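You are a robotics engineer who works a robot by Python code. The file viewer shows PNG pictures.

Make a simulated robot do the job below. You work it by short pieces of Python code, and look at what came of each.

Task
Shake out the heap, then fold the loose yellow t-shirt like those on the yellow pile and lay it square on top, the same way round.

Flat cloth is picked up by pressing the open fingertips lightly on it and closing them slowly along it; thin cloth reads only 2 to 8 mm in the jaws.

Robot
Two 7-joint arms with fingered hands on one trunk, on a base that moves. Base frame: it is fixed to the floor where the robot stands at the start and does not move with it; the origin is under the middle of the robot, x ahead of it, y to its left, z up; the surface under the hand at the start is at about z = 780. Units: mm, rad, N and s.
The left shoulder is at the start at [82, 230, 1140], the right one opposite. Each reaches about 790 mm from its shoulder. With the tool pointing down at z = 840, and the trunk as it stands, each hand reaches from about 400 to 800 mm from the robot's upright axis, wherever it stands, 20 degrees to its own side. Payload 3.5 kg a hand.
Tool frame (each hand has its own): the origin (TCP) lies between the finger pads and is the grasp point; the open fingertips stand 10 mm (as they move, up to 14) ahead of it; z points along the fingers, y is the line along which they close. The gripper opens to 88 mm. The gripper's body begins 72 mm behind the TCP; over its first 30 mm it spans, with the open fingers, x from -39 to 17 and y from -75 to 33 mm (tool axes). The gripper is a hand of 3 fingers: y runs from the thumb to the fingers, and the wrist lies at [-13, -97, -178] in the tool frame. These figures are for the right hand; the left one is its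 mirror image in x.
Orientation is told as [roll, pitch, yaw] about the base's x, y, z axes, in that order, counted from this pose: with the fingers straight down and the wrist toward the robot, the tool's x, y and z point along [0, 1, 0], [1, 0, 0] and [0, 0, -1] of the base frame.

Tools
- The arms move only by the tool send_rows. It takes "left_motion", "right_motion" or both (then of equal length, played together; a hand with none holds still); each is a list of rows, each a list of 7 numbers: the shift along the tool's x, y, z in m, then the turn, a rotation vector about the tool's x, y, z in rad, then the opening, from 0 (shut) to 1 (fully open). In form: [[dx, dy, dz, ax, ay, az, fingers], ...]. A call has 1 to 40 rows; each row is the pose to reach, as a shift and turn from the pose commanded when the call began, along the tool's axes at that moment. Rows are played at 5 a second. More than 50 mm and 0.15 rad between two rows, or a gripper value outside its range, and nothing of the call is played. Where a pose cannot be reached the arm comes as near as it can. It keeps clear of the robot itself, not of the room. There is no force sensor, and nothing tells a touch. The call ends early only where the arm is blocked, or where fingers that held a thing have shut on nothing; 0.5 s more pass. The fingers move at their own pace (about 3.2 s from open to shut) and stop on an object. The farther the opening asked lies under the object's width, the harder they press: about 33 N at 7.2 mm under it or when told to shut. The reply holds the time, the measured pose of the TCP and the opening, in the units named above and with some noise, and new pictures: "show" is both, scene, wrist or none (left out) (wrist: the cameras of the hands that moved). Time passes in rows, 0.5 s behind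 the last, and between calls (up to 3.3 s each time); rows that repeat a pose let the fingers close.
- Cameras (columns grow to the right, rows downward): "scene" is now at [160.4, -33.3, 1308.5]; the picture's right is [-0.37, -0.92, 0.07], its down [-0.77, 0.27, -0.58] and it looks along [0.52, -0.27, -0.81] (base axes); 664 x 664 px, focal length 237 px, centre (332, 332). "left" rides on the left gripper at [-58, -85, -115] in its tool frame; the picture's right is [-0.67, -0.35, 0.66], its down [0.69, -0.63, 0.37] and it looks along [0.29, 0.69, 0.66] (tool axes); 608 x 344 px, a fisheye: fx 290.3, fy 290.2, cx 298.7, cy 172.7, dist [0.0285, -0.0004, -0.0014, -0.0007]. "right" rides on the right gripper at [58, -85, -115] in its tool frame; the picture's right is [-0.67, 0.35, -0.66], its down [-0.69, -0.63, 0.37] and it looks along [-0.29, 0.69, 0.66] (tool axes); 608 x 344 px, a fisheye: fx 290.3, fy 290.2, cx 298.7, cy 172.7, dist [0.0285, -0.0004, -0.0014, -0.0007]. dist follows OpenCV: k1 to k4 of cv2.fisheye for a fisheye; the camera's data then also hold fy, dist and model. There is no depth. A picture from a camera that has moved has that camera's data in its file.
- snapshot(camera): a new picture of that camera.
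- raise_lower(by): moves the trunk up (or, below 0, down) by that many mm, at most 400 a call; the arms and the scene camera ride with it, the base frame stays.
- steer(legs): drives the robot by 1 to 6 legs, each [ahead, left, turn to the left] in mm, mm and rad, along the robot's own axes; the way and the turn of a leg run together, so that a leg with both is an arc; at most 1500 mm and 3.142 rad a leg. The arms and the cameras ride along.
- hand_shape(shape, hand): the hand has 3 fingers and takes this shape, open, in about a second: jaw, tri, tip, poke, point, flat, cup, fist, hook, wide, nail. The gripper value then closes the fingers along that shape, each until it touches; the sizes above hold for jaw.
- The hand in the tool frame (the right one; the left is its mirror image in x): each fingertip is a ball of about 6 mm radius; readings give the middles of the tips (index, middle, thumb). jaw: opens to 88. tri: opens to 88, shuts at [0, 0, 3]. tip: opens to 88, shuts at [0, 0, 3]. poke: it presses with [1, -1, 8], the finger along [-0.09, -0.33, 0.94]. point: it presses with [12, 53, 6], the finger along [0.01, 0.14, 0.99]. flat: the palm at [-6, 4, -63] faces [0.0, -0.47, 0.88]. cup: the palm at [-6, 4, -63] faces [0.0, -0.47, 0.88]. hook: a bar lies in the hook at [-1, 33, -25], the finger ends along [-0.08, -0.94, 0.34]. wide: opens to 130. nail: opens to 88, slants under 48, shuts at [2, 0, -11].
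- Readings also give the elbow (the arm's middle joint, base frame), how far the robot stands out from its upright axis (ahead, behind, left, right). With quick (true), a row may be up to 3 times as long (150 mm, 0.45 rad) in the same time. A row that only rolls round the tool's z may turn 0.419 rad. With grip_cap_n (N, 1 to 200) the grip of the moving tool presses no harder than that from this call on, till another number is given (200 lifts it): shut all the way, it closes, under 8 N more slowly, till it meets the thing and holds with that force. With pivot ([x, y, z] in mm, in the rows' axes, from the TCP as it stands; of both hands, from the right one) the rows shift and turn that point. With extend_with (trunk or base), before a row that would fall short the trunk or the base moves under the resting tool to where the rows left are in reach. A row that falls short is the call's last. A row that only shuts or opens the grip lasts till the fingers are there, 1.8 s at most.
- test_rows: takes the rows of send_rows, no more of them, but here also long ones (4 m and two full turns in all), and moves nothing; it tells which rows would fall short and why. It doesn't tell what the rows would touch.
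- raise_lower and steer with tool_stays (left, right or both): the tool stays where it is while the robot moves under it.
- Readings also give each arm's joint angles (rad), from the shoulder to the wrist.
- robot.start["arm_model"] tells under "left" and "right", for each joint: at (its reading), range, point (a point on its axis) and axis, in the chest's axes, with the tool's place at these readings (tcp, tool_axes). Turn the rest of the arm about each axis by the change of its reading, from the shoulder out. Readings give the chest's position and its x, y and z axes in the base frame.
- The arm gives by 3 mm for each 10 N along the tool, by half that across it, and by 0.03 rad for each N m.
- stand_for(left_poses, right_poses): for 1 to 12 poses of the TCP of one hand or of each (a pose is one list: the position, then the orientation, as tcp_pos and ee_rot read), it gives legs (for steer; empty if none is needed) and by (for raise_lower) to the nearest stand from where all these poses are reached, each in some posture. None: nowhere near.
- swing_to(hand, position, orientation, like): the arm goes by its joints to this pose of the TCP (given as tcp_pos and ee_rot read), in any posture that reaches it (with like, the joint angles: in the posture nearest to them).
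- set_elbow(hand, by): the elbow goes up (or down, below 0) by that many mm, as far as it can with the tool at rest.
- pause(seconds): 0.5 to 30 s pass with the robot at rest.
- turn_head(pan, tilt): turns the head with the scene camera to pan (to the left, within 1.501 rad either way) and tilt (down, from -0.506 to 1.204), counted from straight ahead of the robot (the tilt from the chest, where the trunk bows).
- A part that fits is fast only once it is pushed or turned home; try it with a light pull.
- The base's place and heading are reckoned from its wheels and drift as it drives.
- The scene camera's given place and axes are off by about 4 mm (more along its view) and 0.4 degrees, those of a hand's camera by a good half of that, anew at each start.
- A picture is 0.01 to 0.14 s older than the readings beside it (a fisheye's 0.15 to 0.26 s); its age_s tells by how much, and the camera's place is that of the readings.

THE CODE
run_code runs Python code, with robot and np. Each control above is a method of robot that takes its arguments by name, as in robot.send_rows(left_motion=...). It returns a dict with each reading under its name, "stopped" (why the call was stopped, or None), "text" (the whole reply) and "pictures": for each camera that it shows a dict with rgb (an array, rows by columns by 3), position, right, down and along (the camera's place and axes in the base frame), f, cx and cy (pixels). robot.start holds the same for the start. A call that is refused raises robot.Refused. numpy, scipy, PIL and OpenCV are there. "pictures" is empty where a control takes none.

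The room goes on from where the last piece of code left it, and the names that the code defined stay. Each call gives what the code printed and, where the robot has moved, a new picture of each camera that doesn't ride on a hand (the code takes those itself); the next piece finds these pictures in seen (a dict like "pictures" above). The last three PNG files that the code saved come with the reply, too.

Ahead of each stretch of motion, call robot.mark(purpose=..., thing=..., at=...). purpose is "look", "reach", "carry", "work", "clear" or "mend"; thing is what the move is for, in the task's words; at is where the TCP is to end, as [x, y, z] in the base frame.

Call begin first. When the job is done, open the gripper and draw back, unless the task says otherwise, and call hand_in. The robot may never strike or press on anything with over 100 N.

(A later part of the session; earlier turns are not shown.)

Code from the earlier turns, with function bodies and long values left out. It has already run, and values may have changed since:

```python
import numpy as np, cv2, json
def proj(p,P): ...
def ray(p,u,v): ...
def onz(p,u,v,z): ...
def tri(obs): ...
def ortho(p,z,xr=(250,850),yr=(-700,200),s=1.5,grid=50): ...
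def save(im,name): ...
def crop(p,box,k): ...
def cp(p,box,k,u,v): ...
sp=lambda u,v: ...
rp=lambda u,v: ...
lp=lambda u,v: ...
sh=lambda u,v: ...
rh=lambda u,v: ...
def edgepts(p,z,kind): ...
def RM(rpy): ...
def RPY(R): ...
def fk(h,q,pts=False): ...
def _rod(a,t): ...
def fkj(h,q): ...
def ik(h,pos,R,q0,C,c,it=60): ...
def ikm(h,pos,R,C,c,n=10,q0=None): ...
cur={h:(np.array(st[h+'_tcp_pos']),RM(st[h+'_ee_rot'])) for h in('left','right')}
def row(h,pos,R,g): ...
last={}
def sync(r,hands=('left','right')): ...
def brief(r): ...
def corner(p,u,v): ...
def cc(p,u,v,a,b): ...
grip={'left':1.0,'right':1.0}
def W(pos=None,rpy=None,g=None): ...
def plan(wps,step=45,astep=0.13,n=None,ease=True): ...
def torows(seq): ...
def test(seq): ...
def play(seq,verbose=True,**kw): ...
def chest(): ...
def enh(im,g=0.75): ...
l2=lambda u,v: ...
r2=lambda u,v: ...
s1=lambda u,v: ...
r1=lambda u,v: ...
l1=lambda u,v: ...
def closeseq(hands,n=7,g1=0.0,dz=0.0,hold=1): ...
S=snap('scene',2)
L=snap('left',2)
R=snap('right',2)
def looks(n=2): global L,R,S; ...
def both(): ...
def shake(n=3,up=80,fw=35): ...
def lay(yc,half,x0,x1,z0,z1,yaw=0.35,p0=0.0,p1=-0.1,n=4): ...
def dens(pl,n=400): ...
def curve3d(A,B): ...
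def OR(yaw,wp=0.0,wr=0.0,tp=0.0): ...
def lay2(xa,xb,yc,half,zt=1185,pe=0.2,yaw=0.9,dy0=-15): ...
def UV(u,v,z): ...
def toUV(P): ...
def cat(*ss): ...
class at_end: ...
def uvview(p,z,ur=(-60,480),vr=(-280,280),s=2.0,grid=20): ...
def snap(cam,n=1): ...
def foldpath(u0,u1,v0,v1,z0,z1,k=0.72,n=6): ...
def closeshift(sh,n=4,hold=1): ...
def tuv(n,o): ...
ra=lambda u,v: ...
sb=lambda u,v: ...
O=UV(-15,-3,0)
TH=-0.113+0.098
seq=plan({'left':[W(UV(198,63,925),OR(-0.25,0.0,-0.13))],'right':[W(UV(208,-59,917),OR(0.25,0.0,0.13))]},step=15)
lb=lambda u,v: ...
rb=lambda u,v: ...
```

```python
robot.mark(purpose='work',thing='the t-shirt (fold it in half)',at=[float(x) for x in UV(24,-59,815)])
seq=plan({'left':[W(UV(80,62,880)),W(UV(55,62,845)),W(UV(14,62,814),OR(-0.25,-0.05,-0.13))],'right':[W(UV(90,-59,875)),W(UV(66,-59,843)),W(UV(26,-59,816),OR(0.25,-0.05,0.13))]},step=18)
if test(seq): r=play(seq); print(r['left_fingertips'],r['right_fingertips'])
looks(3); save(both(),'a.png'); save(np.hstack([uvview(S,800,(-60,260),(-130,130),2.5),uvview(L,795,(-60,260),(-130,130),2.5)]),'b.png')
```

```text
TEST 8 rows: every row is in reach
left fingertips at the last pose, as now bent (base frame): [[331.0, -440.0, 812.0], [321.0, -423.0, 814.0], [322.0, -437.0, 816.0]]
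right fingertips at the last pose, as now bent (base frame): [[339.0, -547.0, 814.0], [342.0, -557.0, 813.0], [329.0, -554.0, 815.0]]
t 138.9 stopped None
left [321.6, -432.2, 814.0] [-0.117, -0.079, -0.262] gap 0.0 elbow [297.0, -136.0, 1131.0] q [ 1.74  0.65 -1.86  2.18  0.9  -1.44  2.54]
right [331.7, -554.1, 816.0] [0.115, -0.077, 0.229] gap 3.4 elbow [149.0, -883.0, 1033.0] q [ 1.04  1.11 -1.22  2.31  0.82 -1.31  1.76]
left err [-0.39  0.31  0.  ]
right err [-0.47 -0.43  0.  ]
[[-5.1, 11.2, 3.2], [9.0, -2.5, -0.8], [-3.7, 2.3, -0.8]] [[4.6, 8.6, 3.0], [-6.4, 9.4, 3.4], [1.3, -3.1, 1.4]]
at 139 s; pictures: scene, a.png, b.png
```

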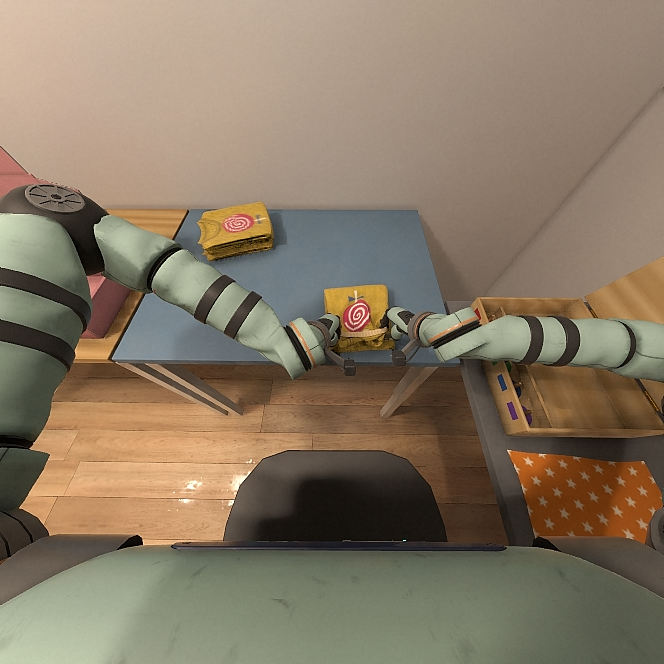

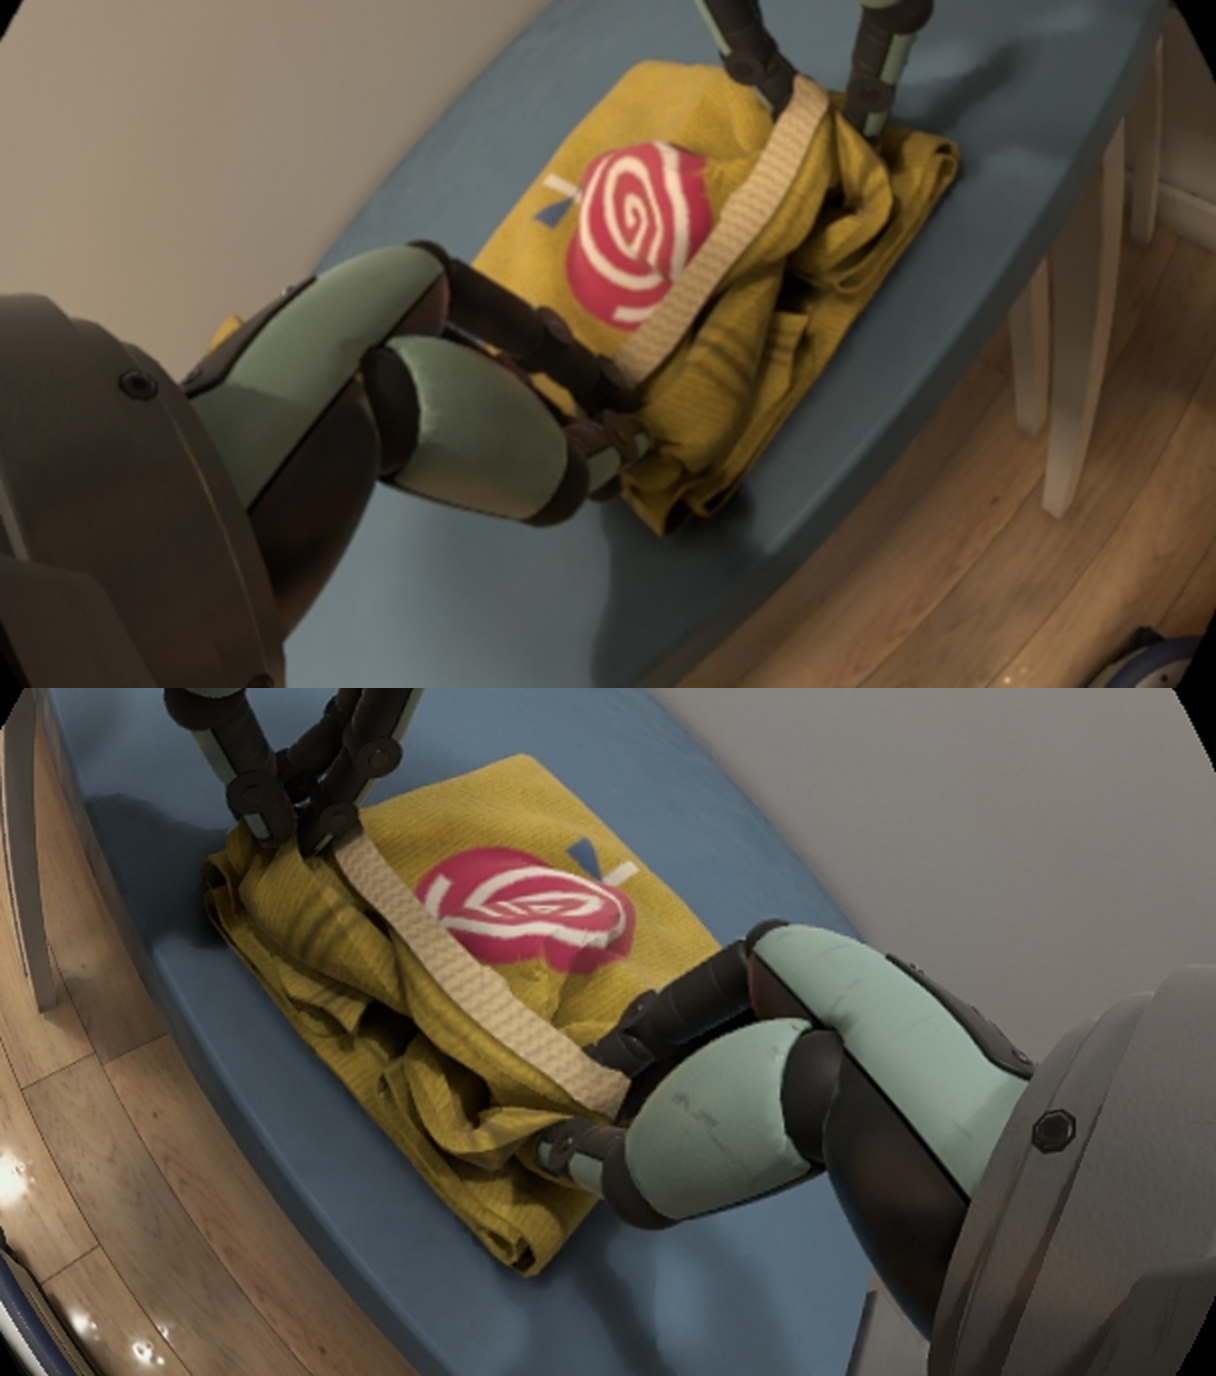

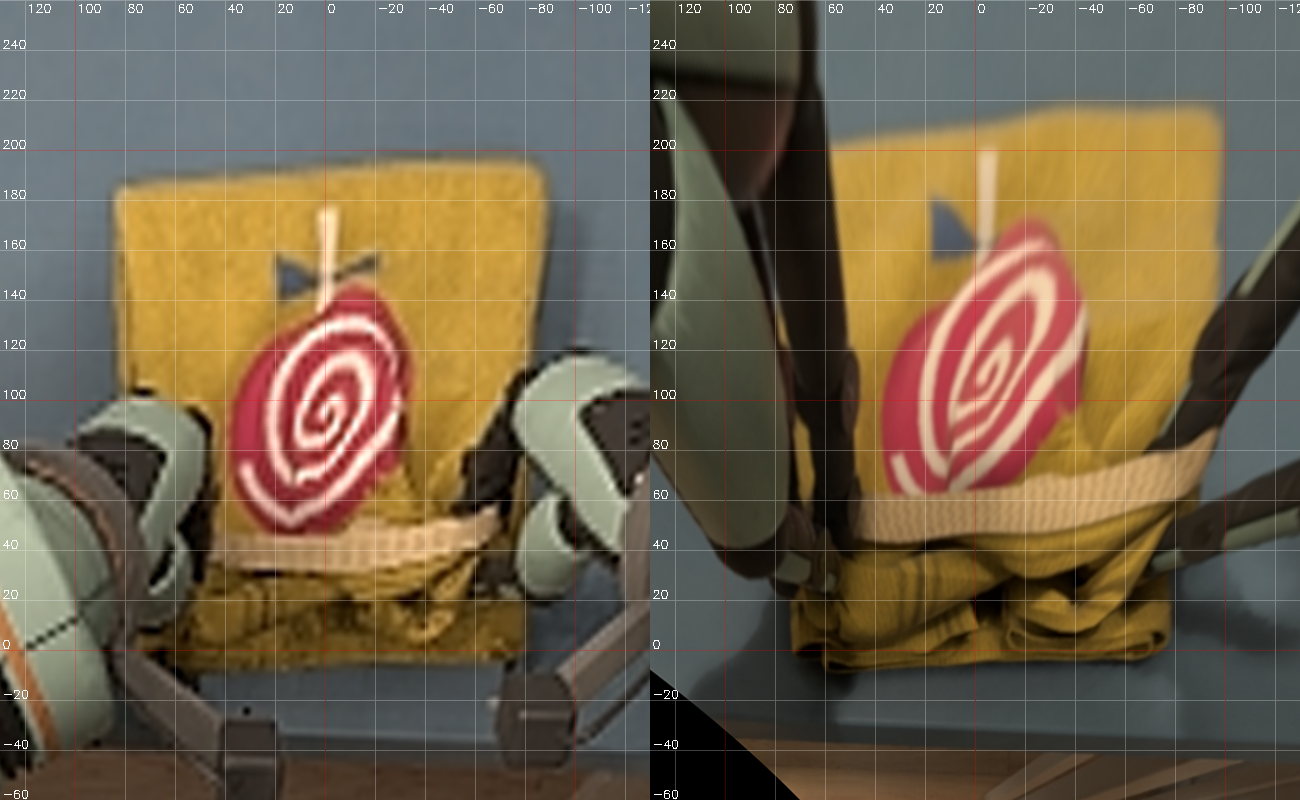

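```python
looks(3)
print(cur, grip)
import inspect
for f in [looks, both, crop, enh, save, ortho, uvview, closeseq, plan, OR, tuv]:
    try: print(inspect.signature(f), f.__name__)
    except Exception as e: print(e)
save(enh(uvview(S,795,(-80,280),(-180,180),2.5)),'a.png')
save(np.vstack([L['rgb'],R['rgb']]),'b.png')
```

```text
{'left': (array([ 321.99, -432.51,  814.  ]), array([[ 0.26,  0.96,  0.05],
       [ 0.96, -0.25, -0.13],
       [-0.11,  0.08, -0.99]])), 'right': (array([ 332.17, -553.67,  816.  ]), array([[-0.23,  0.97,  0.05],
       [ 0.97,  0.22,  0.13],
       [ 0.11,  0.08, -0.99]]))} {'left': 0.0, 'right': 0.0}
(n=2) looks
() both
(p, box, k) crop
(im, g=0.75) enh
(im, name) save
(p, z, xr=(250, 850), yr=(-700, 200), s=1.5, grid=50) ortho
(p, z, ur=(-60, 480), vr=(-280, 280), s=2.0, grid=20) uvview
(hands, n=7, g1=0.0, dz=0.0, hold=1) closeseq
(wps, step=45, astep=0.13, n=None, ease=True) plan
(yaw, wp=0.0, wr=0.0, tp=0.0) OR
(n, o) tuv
at 139 s; pictures: a.png, b.png
```

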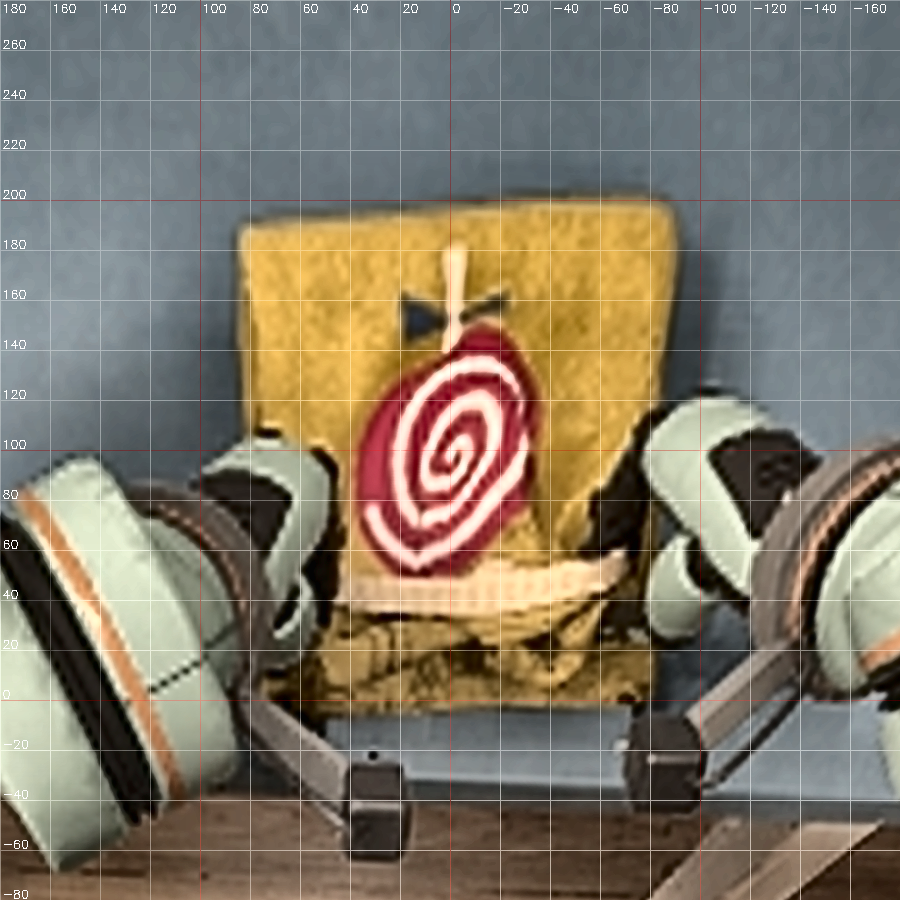

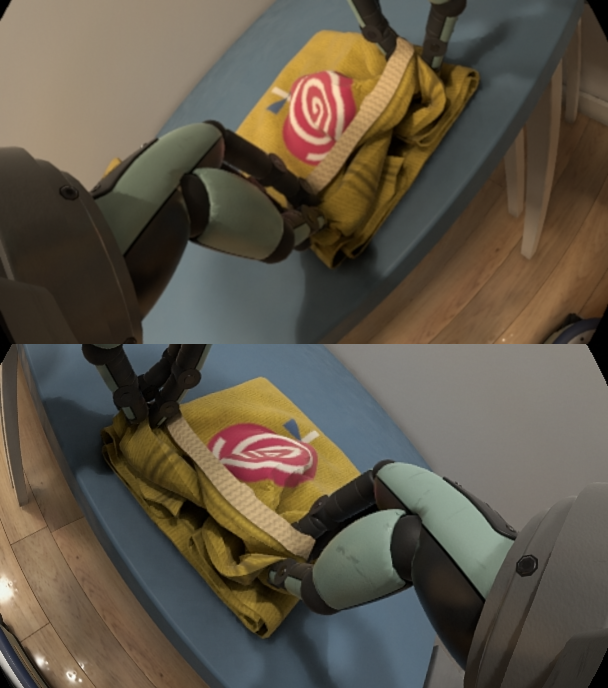

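```python
save(enh(crop(L,(220,10,500,290),4)),'a.png')
save(enh(crop(R,(80,10,400,310),3.6)),'b.png')
save(enh(crop(S,(0,0,664,664),1.6)),'c.png')
```

```text
at 139 s; pictures: a.png, b.png, c.png
```

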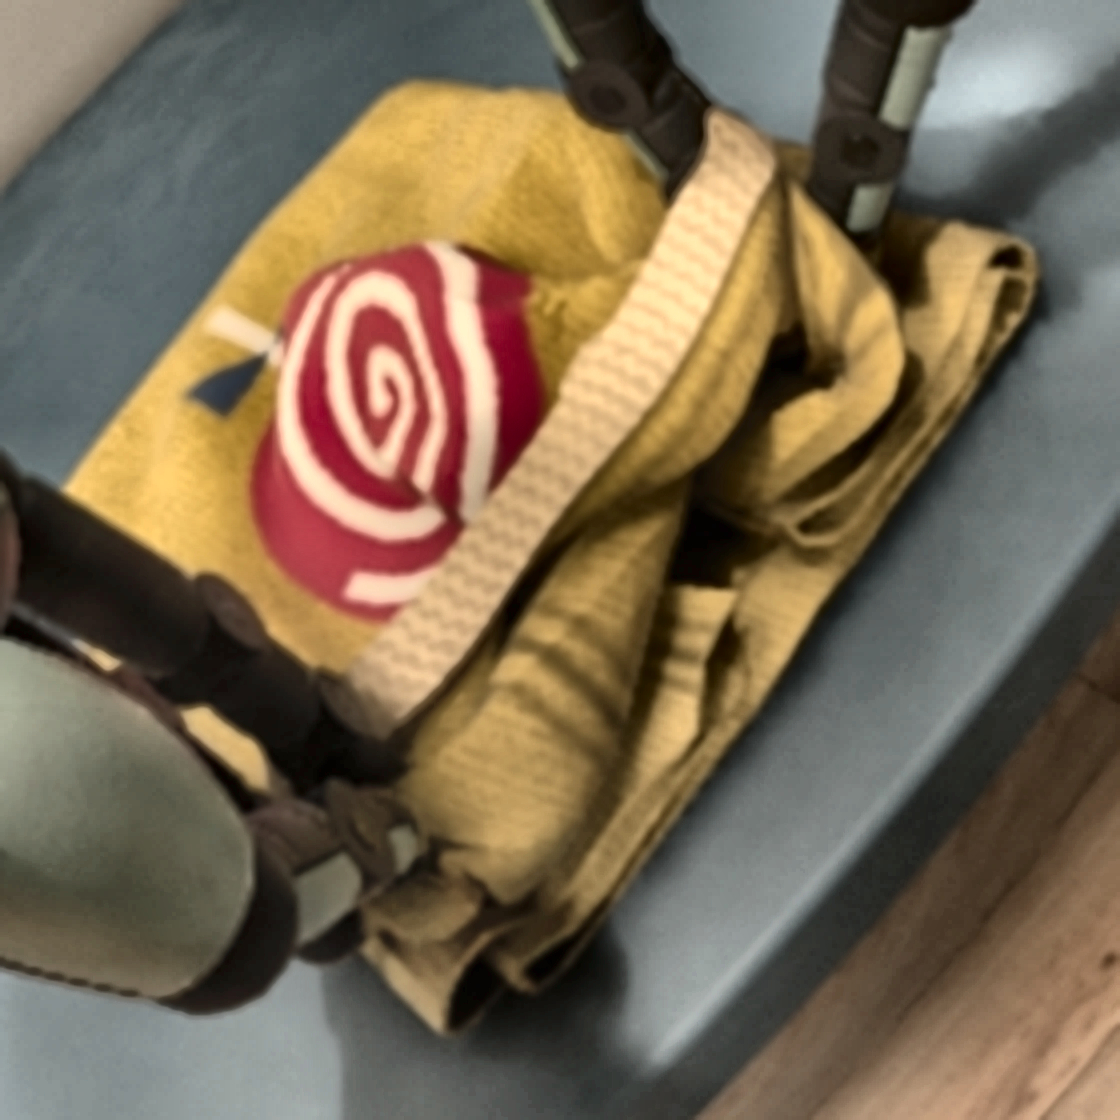

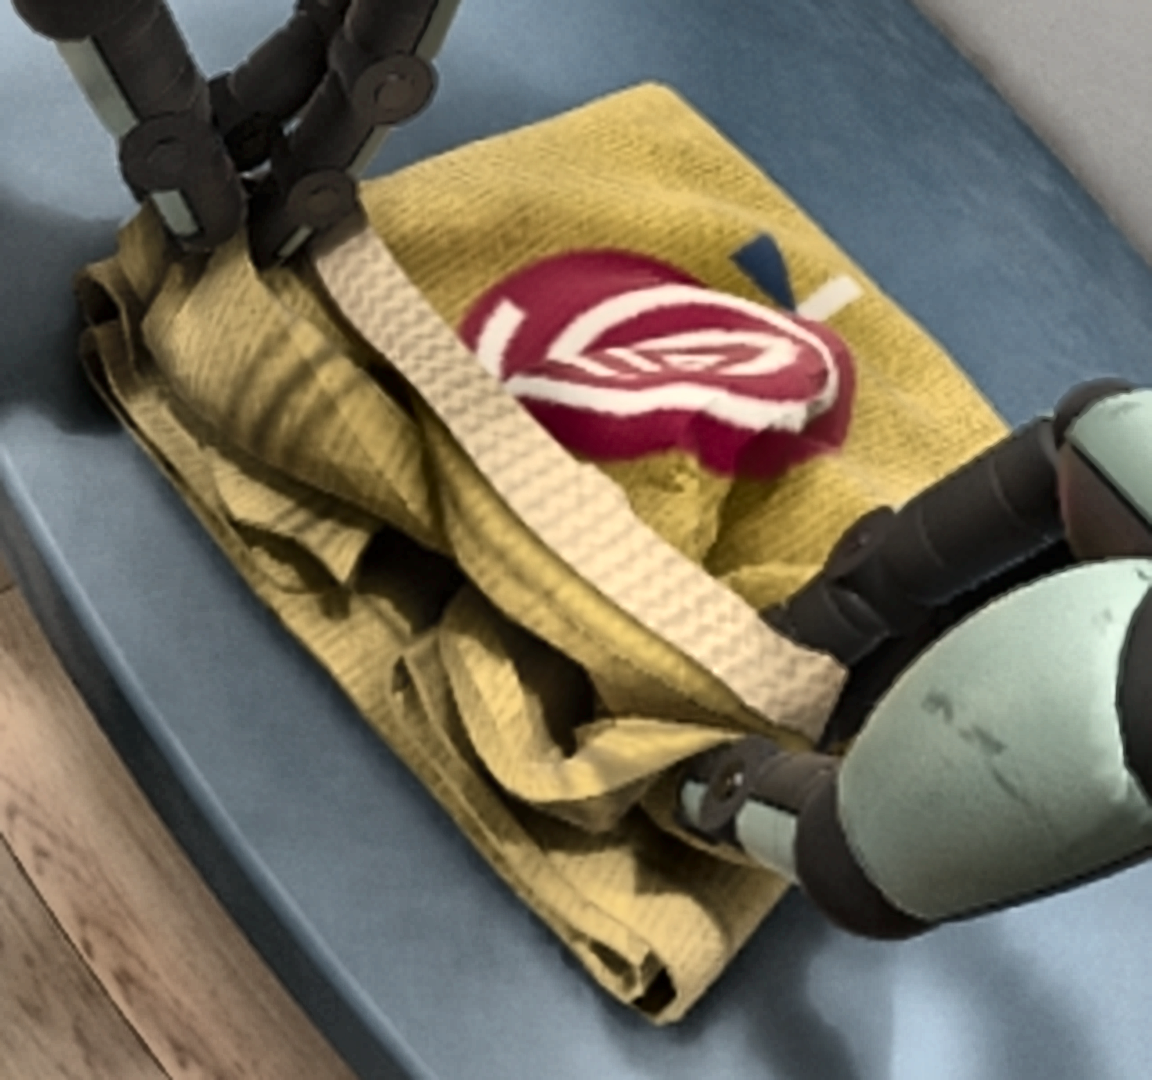

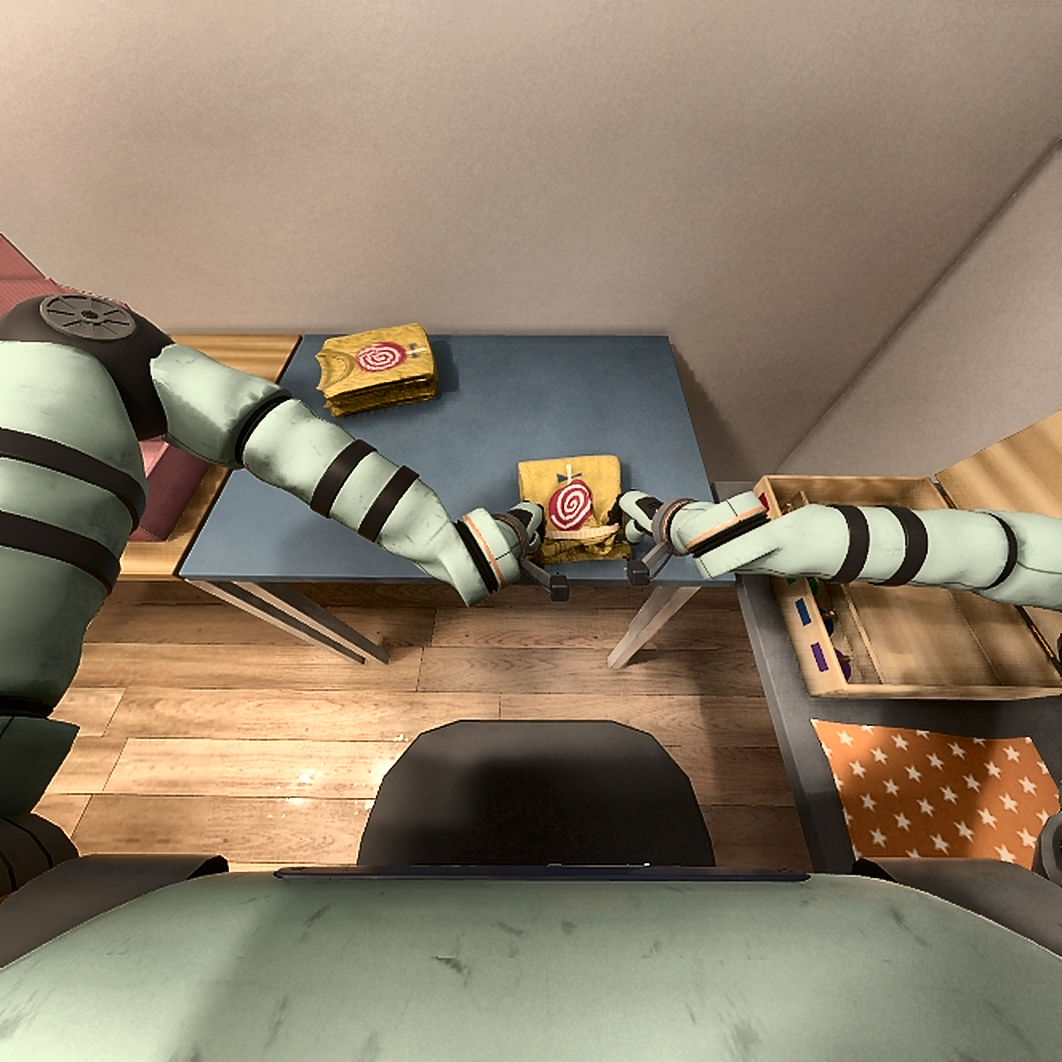

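```python
bl=(220,10,500,290); br=(80,10,400,310)
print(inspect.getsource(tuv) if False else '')
tuv('spiral',[cp(L,bl,4,378,375),cp(R,br,3.6,685,358)])
tuv('stick end',[cp(L,bl,4,212,318),cp(R,br,3.6,855,288)])
tuv('spiral end',[cp(L,bl,4,350,587),cp(R,br,3.6,512,305)])
tuv('hem right',[cp(L,bl,4,1035,262),cp(R,br,3.6,672,1018)])
tuv('hem left',[cp(L,bl,4,447,1030),cp(R,br,3.6,78,285)])
tuv('collar r',[cp(L,bl,4,715,110),cp(R,br,3.6,843,668)])
tuv('sleeve tip',[cp(L,bl,4,735,590),cp(R,br,3.6,345,582)])
save(enh(uvview(S,825,(-20,220),(-120,120),4)),'a.png')
```

```text
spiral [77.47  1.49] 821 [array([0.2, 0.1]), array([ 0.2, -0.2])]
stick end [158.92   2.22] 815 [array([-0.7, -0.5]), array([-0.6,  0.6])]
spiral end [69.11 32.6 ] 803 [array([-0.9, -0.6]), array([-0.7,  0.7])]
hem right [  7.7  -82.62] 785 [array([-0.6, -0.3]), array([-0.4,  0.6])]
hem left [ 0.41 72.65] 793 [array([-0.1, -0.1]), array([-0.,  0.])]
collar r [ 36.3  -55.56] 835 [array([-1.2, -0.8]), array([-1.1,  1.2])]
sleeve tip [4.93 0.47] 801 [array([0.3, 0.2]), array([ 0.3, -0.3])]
at 139 s; pictures: a.png
```

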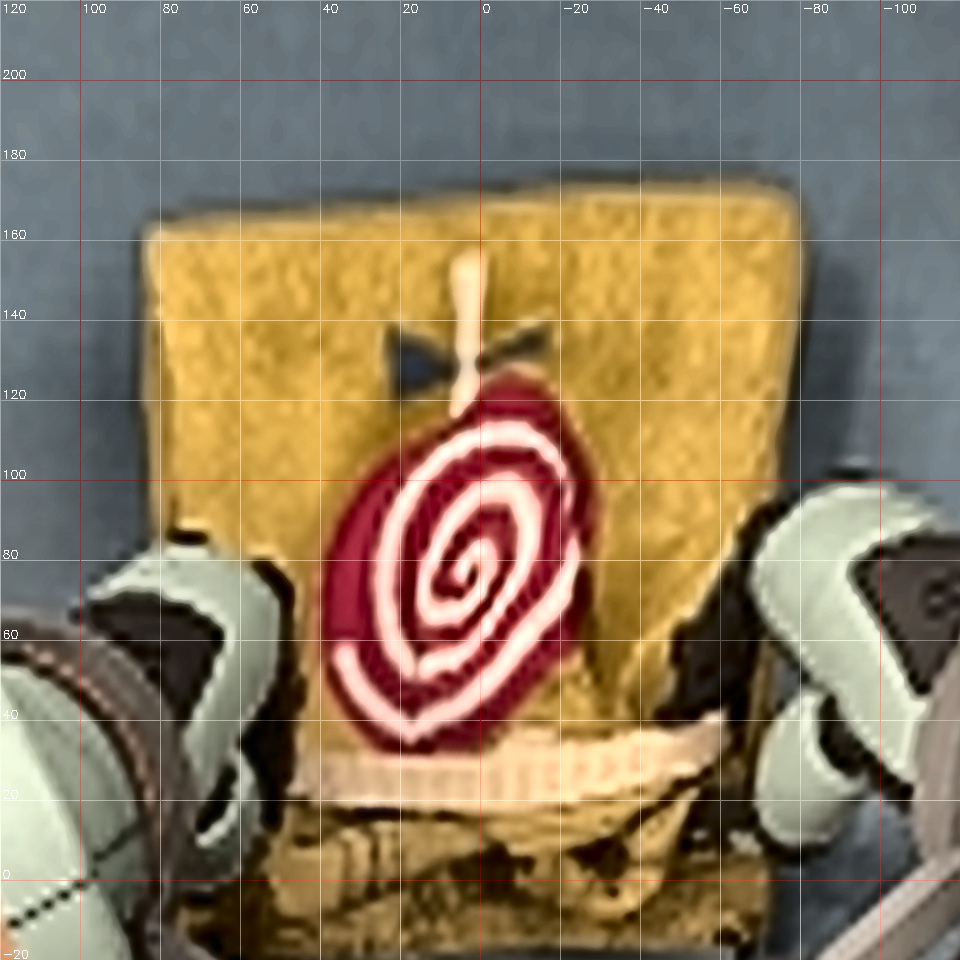

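```python
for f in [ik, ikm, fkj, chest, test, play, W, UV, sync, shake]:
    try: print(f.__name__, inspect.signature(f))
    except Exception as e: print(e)
am=robot.start['arm_model']
for h in ['left','right']:
    print(h,[ (np.round(j['range'],2).tolist()) for j in (am[h]['joints'] if 'joints' in am[h] else am[h])] if True else '')
print(last['text'][:1500])
for wp in [-0.3,-0.45,-0.6]:
    s=plan({'left':[W(UV(4,63,808),OR(-0.25,wp,-0.13),0)],'right':[W(UV(12,-61,809),OR(0.25,wp,0.13),0)]})
    print(wp,test(s))
```

```text
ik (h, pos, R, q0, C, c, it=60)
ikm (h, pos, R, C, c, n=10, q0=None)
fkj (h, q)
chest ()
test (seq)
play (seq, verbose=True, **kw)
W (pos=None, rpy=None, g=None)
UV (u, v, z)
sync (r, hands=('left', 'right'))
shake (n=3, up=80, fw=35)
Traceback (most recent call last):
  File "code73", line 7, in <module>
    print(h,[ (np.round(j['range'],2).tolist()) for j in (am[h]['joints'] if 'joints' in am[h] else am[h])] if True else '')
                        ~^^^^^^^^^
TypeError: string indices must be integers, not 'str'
at 139 s; pictures: none, as the robot has not moved
```

```python
print(am['left'].keys()); 
for h in ['left','right']: print(h, {k:v for k,v in am[h].items() if k in('range','at')})
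print(last['text'][:1800])
for wp in [-0.3,-0.45,-0.6]:
    s=plan({'left':[W(UV(4,63,808),OR(-0.25,wp,-0.13),0)],'right':[W(UV(12,-61,809),OR(0.25,wp,0.13),0)]})
    print(wp,test(s))
```

```text
dict_keys(['at', 'range', 'point', 'axis', 'slides', 'tcp', 'tool_axes'])
left {'at': [2.40227, 0.7573, -1.37043, 1.74934, 2.2609, -1.90834, 2.13977], 'range': [[-1.15192, 2.96706], [-0.40143, 2.56563], [-2.56563, 2.56563], [0.03491, 2.51327], [-2.86234, 2.86234], [-2.86234, 2.86234], [-3.00197, 3.00197]]}
right {'at': [-0.11118, 1.61844, 0.81838, 2.3918, 2.05931, -1.74673, 1.37497], 'range': [[-1.15192, 2.96706], [-0.40143, 2.56563], [-2.56563, 2.56563], [0.03491, 2.51327], [-2.86234, 2.86234], [-2.86234, 2.86234], [-3.00197, 3.00197]]}
time_s: 138.9
left_tcp_pos: [321.6, -432.2, 814.0]
left_ee_rot: [-0.117, -0.079, -0.262]
left_finger_gap: 0.0
left_shape: jaw
left_fingertips: [[-5.1, 11.2, 3.2], [9.0, -2.5, -0.8], [-3.7, 2.3, -0.8]]
left_joint angles: [1.738, 0.646, -1.864, 2.178, 0.897, -1.438, 2.538]
left_elbow: [297.0, -136.0, 1131.0]
right_tcp_pos: [331.7, -554.1, 816.0]
right_ee_rot: [0.115, -0.077, 0.229]
right_finger_gap: 3.4
right_shape: jaw
right_fingertips: [[4.6, 8.6, 3.0], [-6.4, 9.4, 3.4], [1.3, -3.1, 1.4]]
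right_joint angles: [1.042, 1.107, -1.222, 2.307, 0.817, -1.314, 1.759]
right_elbow: [149.0, -883.0, 1033.0]
left joints allow a turn about the tool's z of: [4.189, -0.524]
right joints allow a turn about the tool's z of: [0.873, -0.698]
trunk travel left (down, up): [-191.0, 264.0]
robot x, y, heading: [-103.7, -412.3, -0.048]
stands out: [480.0, 260.0, 360.0, 520.0]
chest position: [-72.3, -413.2, 1111.7]
chest axes: [[0.9812, -0.0488, -0.1865], [0.0498, 0.9988, 0.0008], [0.1863, -0.01, 0.9824]]
head pan, tilt: [0.0, 0.848]
TEST 2 rows: every row is in reach
left fingertips at the last pose, as now bent (base frame): [[322.0, -439.0, 808.0], [311.0, -422.0, 808.0], [312.0, -435.0, 810.0]]
right fingertips at the last pose, as now bent (base frame): [[325.0, -549.0, 809.0], [328.0, -560.0, 808.0], [315.0, -555.0, 807.0]]
-0.3 True
TEST 4 rows: every row is in reach
left fingertips at the last pose, as now bent (base frame): [[322.0, -439.0, 810.0], [311.0, -422.0, 808.0], [312.0, -435.0, 810.0]]
right fingertips at the last pose, as now bent (base frame): [[325.0, -549.0, 810.0], [328.0, -560.0, 810.0], [315.0, -555.0, 807.0]]
-0.45 True
TEST 5 rows: every row is in reach
left fingertips at the last pose, as now bent (base frame): [[322.0, -439.0, 811.0], [311.0, -422.0, 807.0], [312.0, -435.0, 810.0]]
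right fingertips at the last pose, as now bent (base frame): [[325.0, -549.0, 811.0], [328.0, -560.0, 812.0], [316.0, -555.0, 806.0]]
-0.6 True
at 139 s; pictures: scene
```

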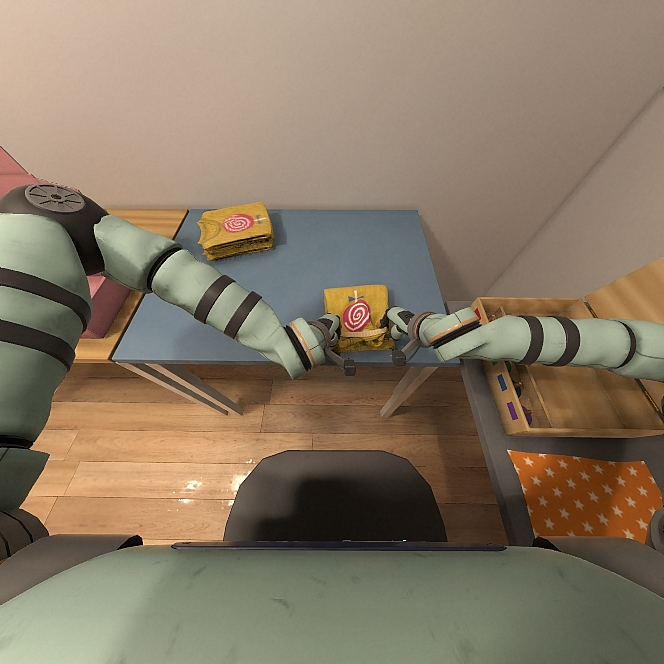

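```python
robot.mark(purpose='work',thing='yellow t-shirt',at=UV(6,63,808).tolist())
s=plan({'left':[W(UV(5,64,808),OR(-0.25,-0.5,-0.13),0)],'right':[W(UV(12,-62,809),OR(0.25,-0.5,0.13),0)]})
play(s)
looks(3)
save(enh(uvview(S,805,(-60,220),(-140,140),3.5)),'a.png')
save(np.vstack([enh(crop(L,(150,0,560,344),2.2)),enh(crop(R,(48,0,458,344),2.2))]),'b.png')
```

```text
t 140.5 stopped None
left [313.4, -430.1, 808.2] [-0.005, -0.511, -0.229] gap 0.0 elbow [278.0, -140.0, 1014.0] q [ 1.38  0.51 -1.81  2.2   0.66 -2.21  2.77]
right [317.9, -556.6, 809.5] [0.005, -0.517, 0.199] gap 3.2 elbow [103.0, -883.0, 967.0] q [ 0.75  1.02 -1.29  2.39  0.03 -1.5   1.98]
left err [0.38 0.27 0.2 ]
right err [-0.23 -0.14  0.5 ]
at 141 s; pictures: scene, a.png, b.png
```

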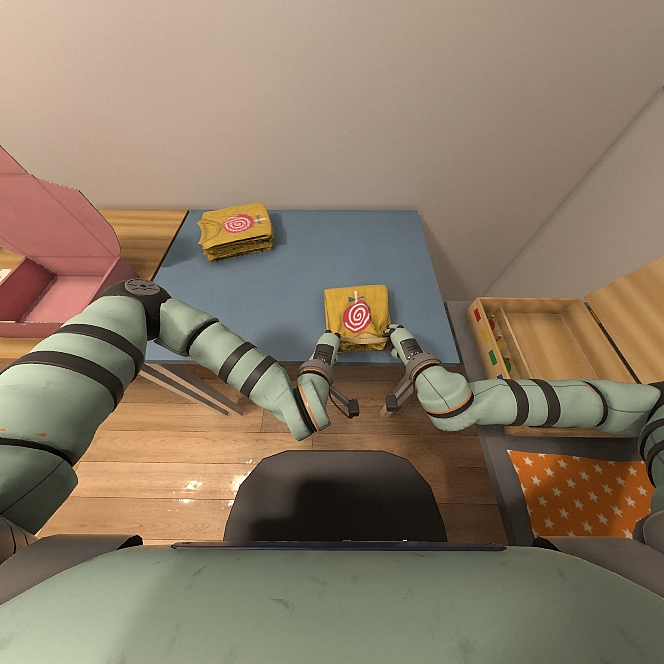

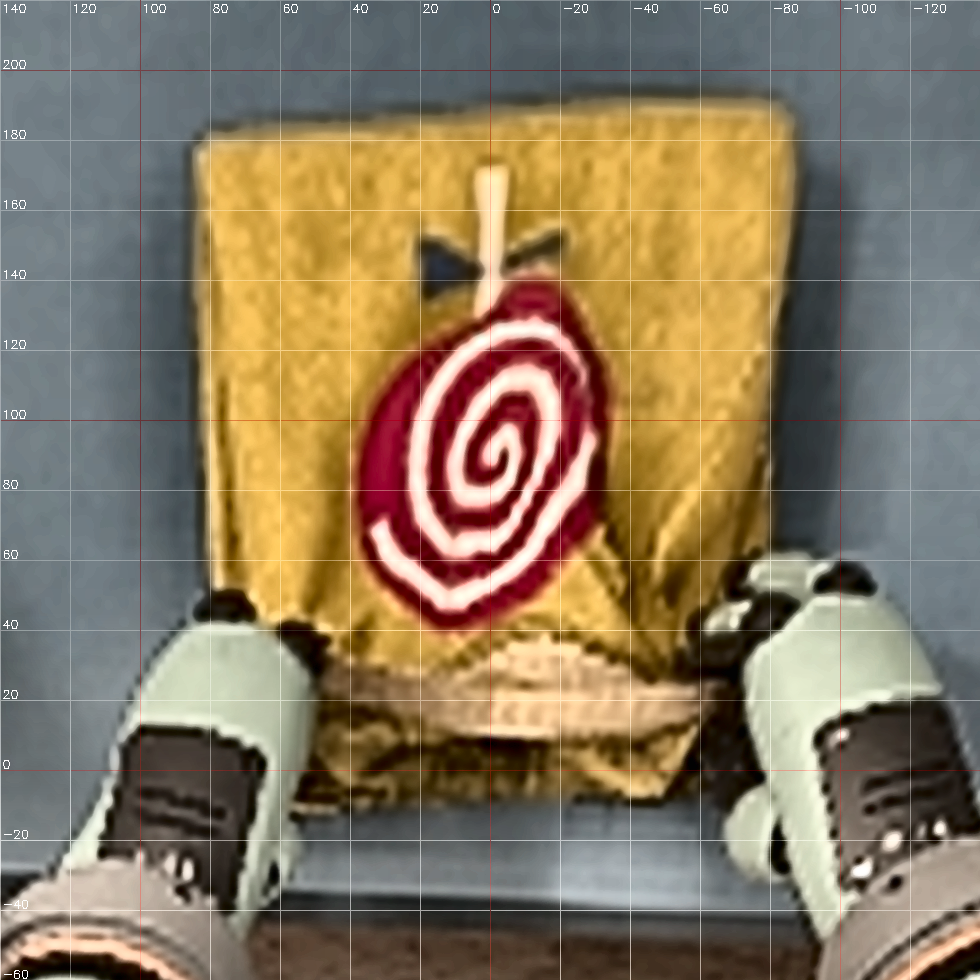

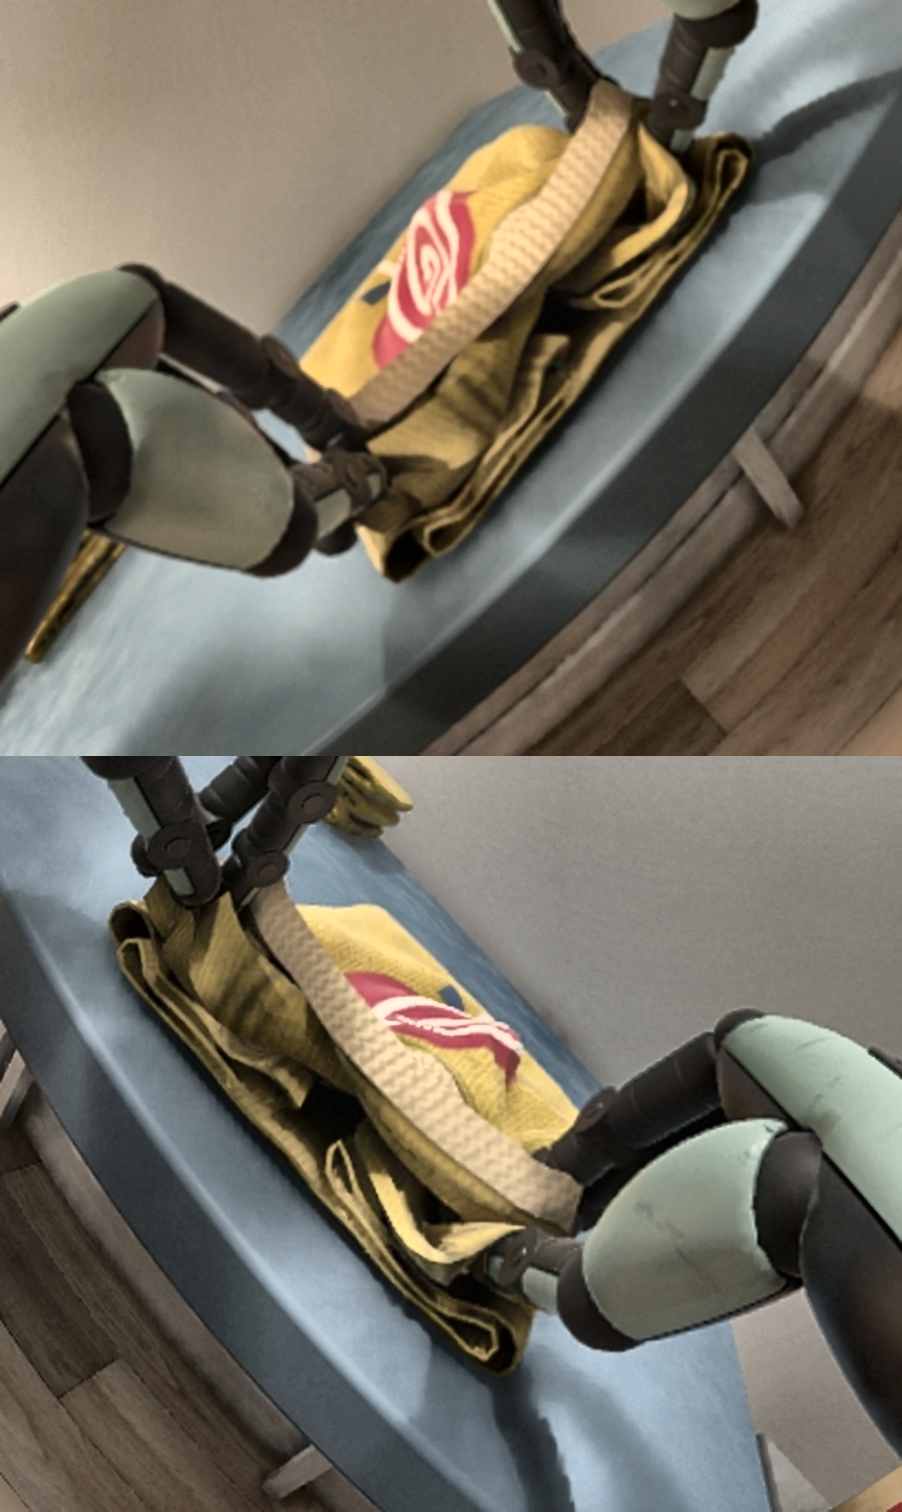

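```python
robot.mark(purpose='mend',thing='yellow t-shirt',at=UV(186,63,972).tolist())
wl=[];wr_=[]
for a in np.radians([25,48,70,90]):
    f=a/(np.pi/2); wp=-0.5*(1-f)
    wl.append(W(UV(182-177*np.cos(a),64,797+176*np.sin(a)),OR(-0.25,wp,-0.13),0))
    wr_.append(W(UV(188-177*np.cos(a),-62,797+178*np.sin(a)),OR(0.25,wp,0.13),0))
s=plan({'left':wl,'right':wr_},step=38)
if test(s):
    play(s)
    looks(3)
    save(enh(crop(S,(270,190,450,370),5.5)),'a.png')
    save(np.vstack([enh(crop(L,(150,0,560,344),2.2)),enh(crop(R,(48,0,458,344),2.2))]),'b.png')
```

```text
TEST 7 rows: every row is in reach
left fingertips at the last pose, as now bent (base frame): [[499.0, -441.0, 970.0], [487.0, -423.0, 975.0], [491.0, -437.0, 975.0]]
right fingertips at the last pose, as now bent (base frame): [[500.0, -552.0, 973.0], [503.0, -563.0, 972.0], [491.0, -560.0, 974.0]]
t 143.0 stopped None
left [490.1, -432.5, 972.5] [-0.129, -0.04, -0.264] gap 0.0 elbow [290.0, -103.0, 1138.0] q [ 1.67  0.76 -1.24  1.66  1.45 -1.38  1.58]
right [494.2, -559.0, 974.0] [0.129, -0.037, 0.234] gap 3.1 elbow [214.0, -835.0, 1114.0] q [ 1.46  1.01 -1.03  1.73  1.53 -1.32  1.22]
left err [ 0.1   0.53 -0.5 ]
right err [ 0.09  0.1  -1.  ]
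at 143 s; pictures: scene, a.png, b.png
```

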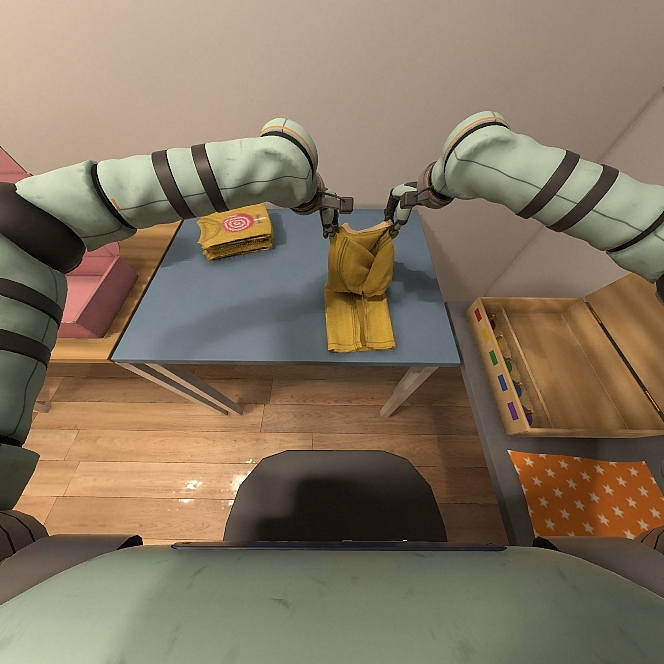

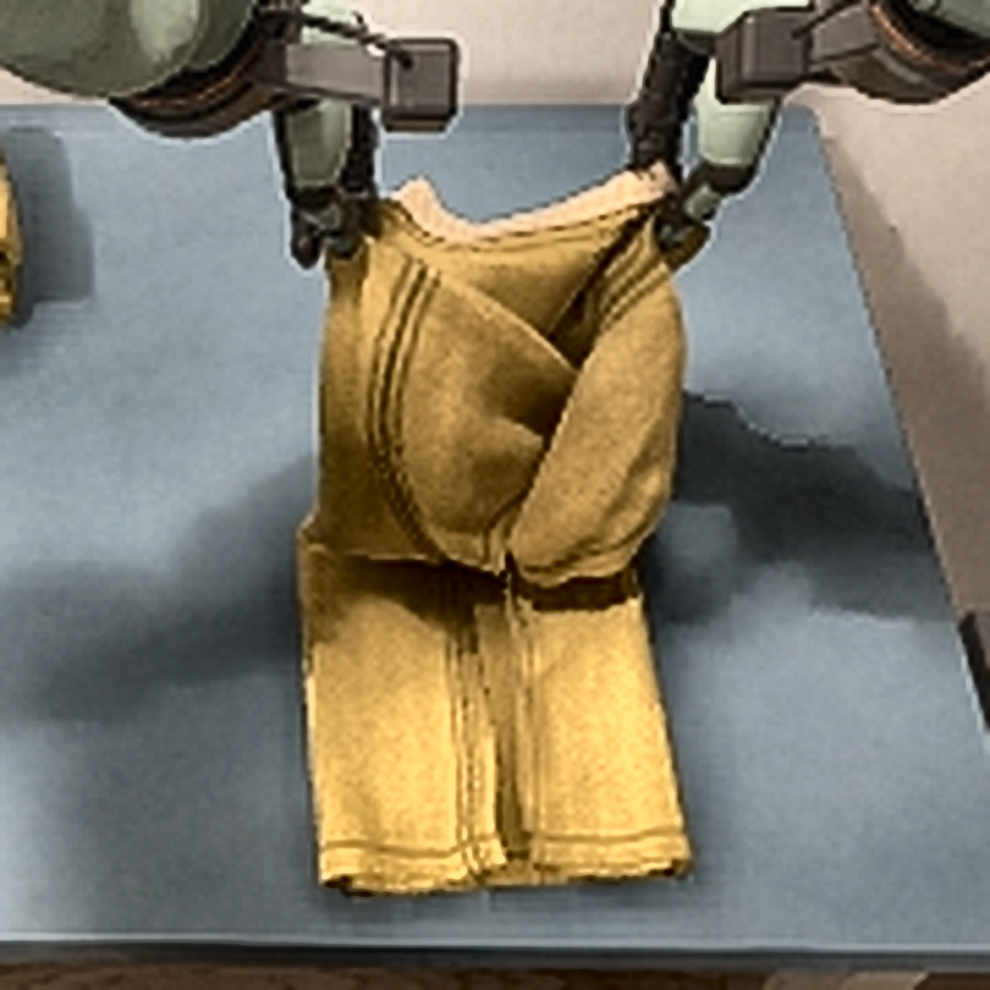

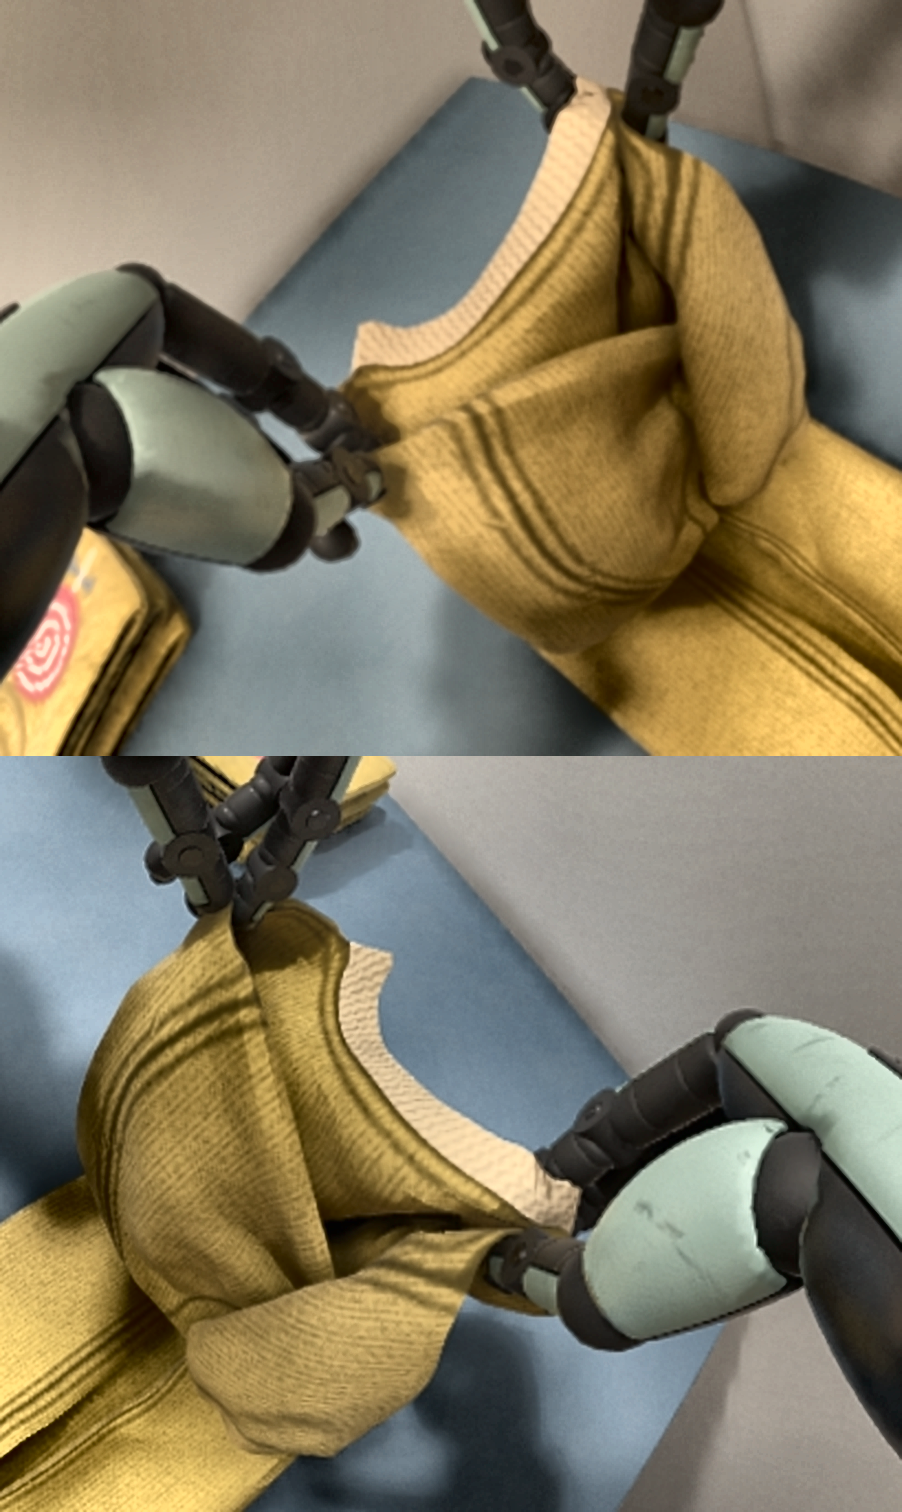

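```python
looks(6)
bl=(300,20,540,300); br=(100,50,340,344)
save(enh(crop(L,bl,4.2)),'a.png')
save(enh(crop(R,br,4.2)),'b.png')
bs=(315,210,410,320)
save(enh(crop(S,bs,10)),'c.png')
```

```text
at 147 s; pictures: a.png, b.png, c.png
```

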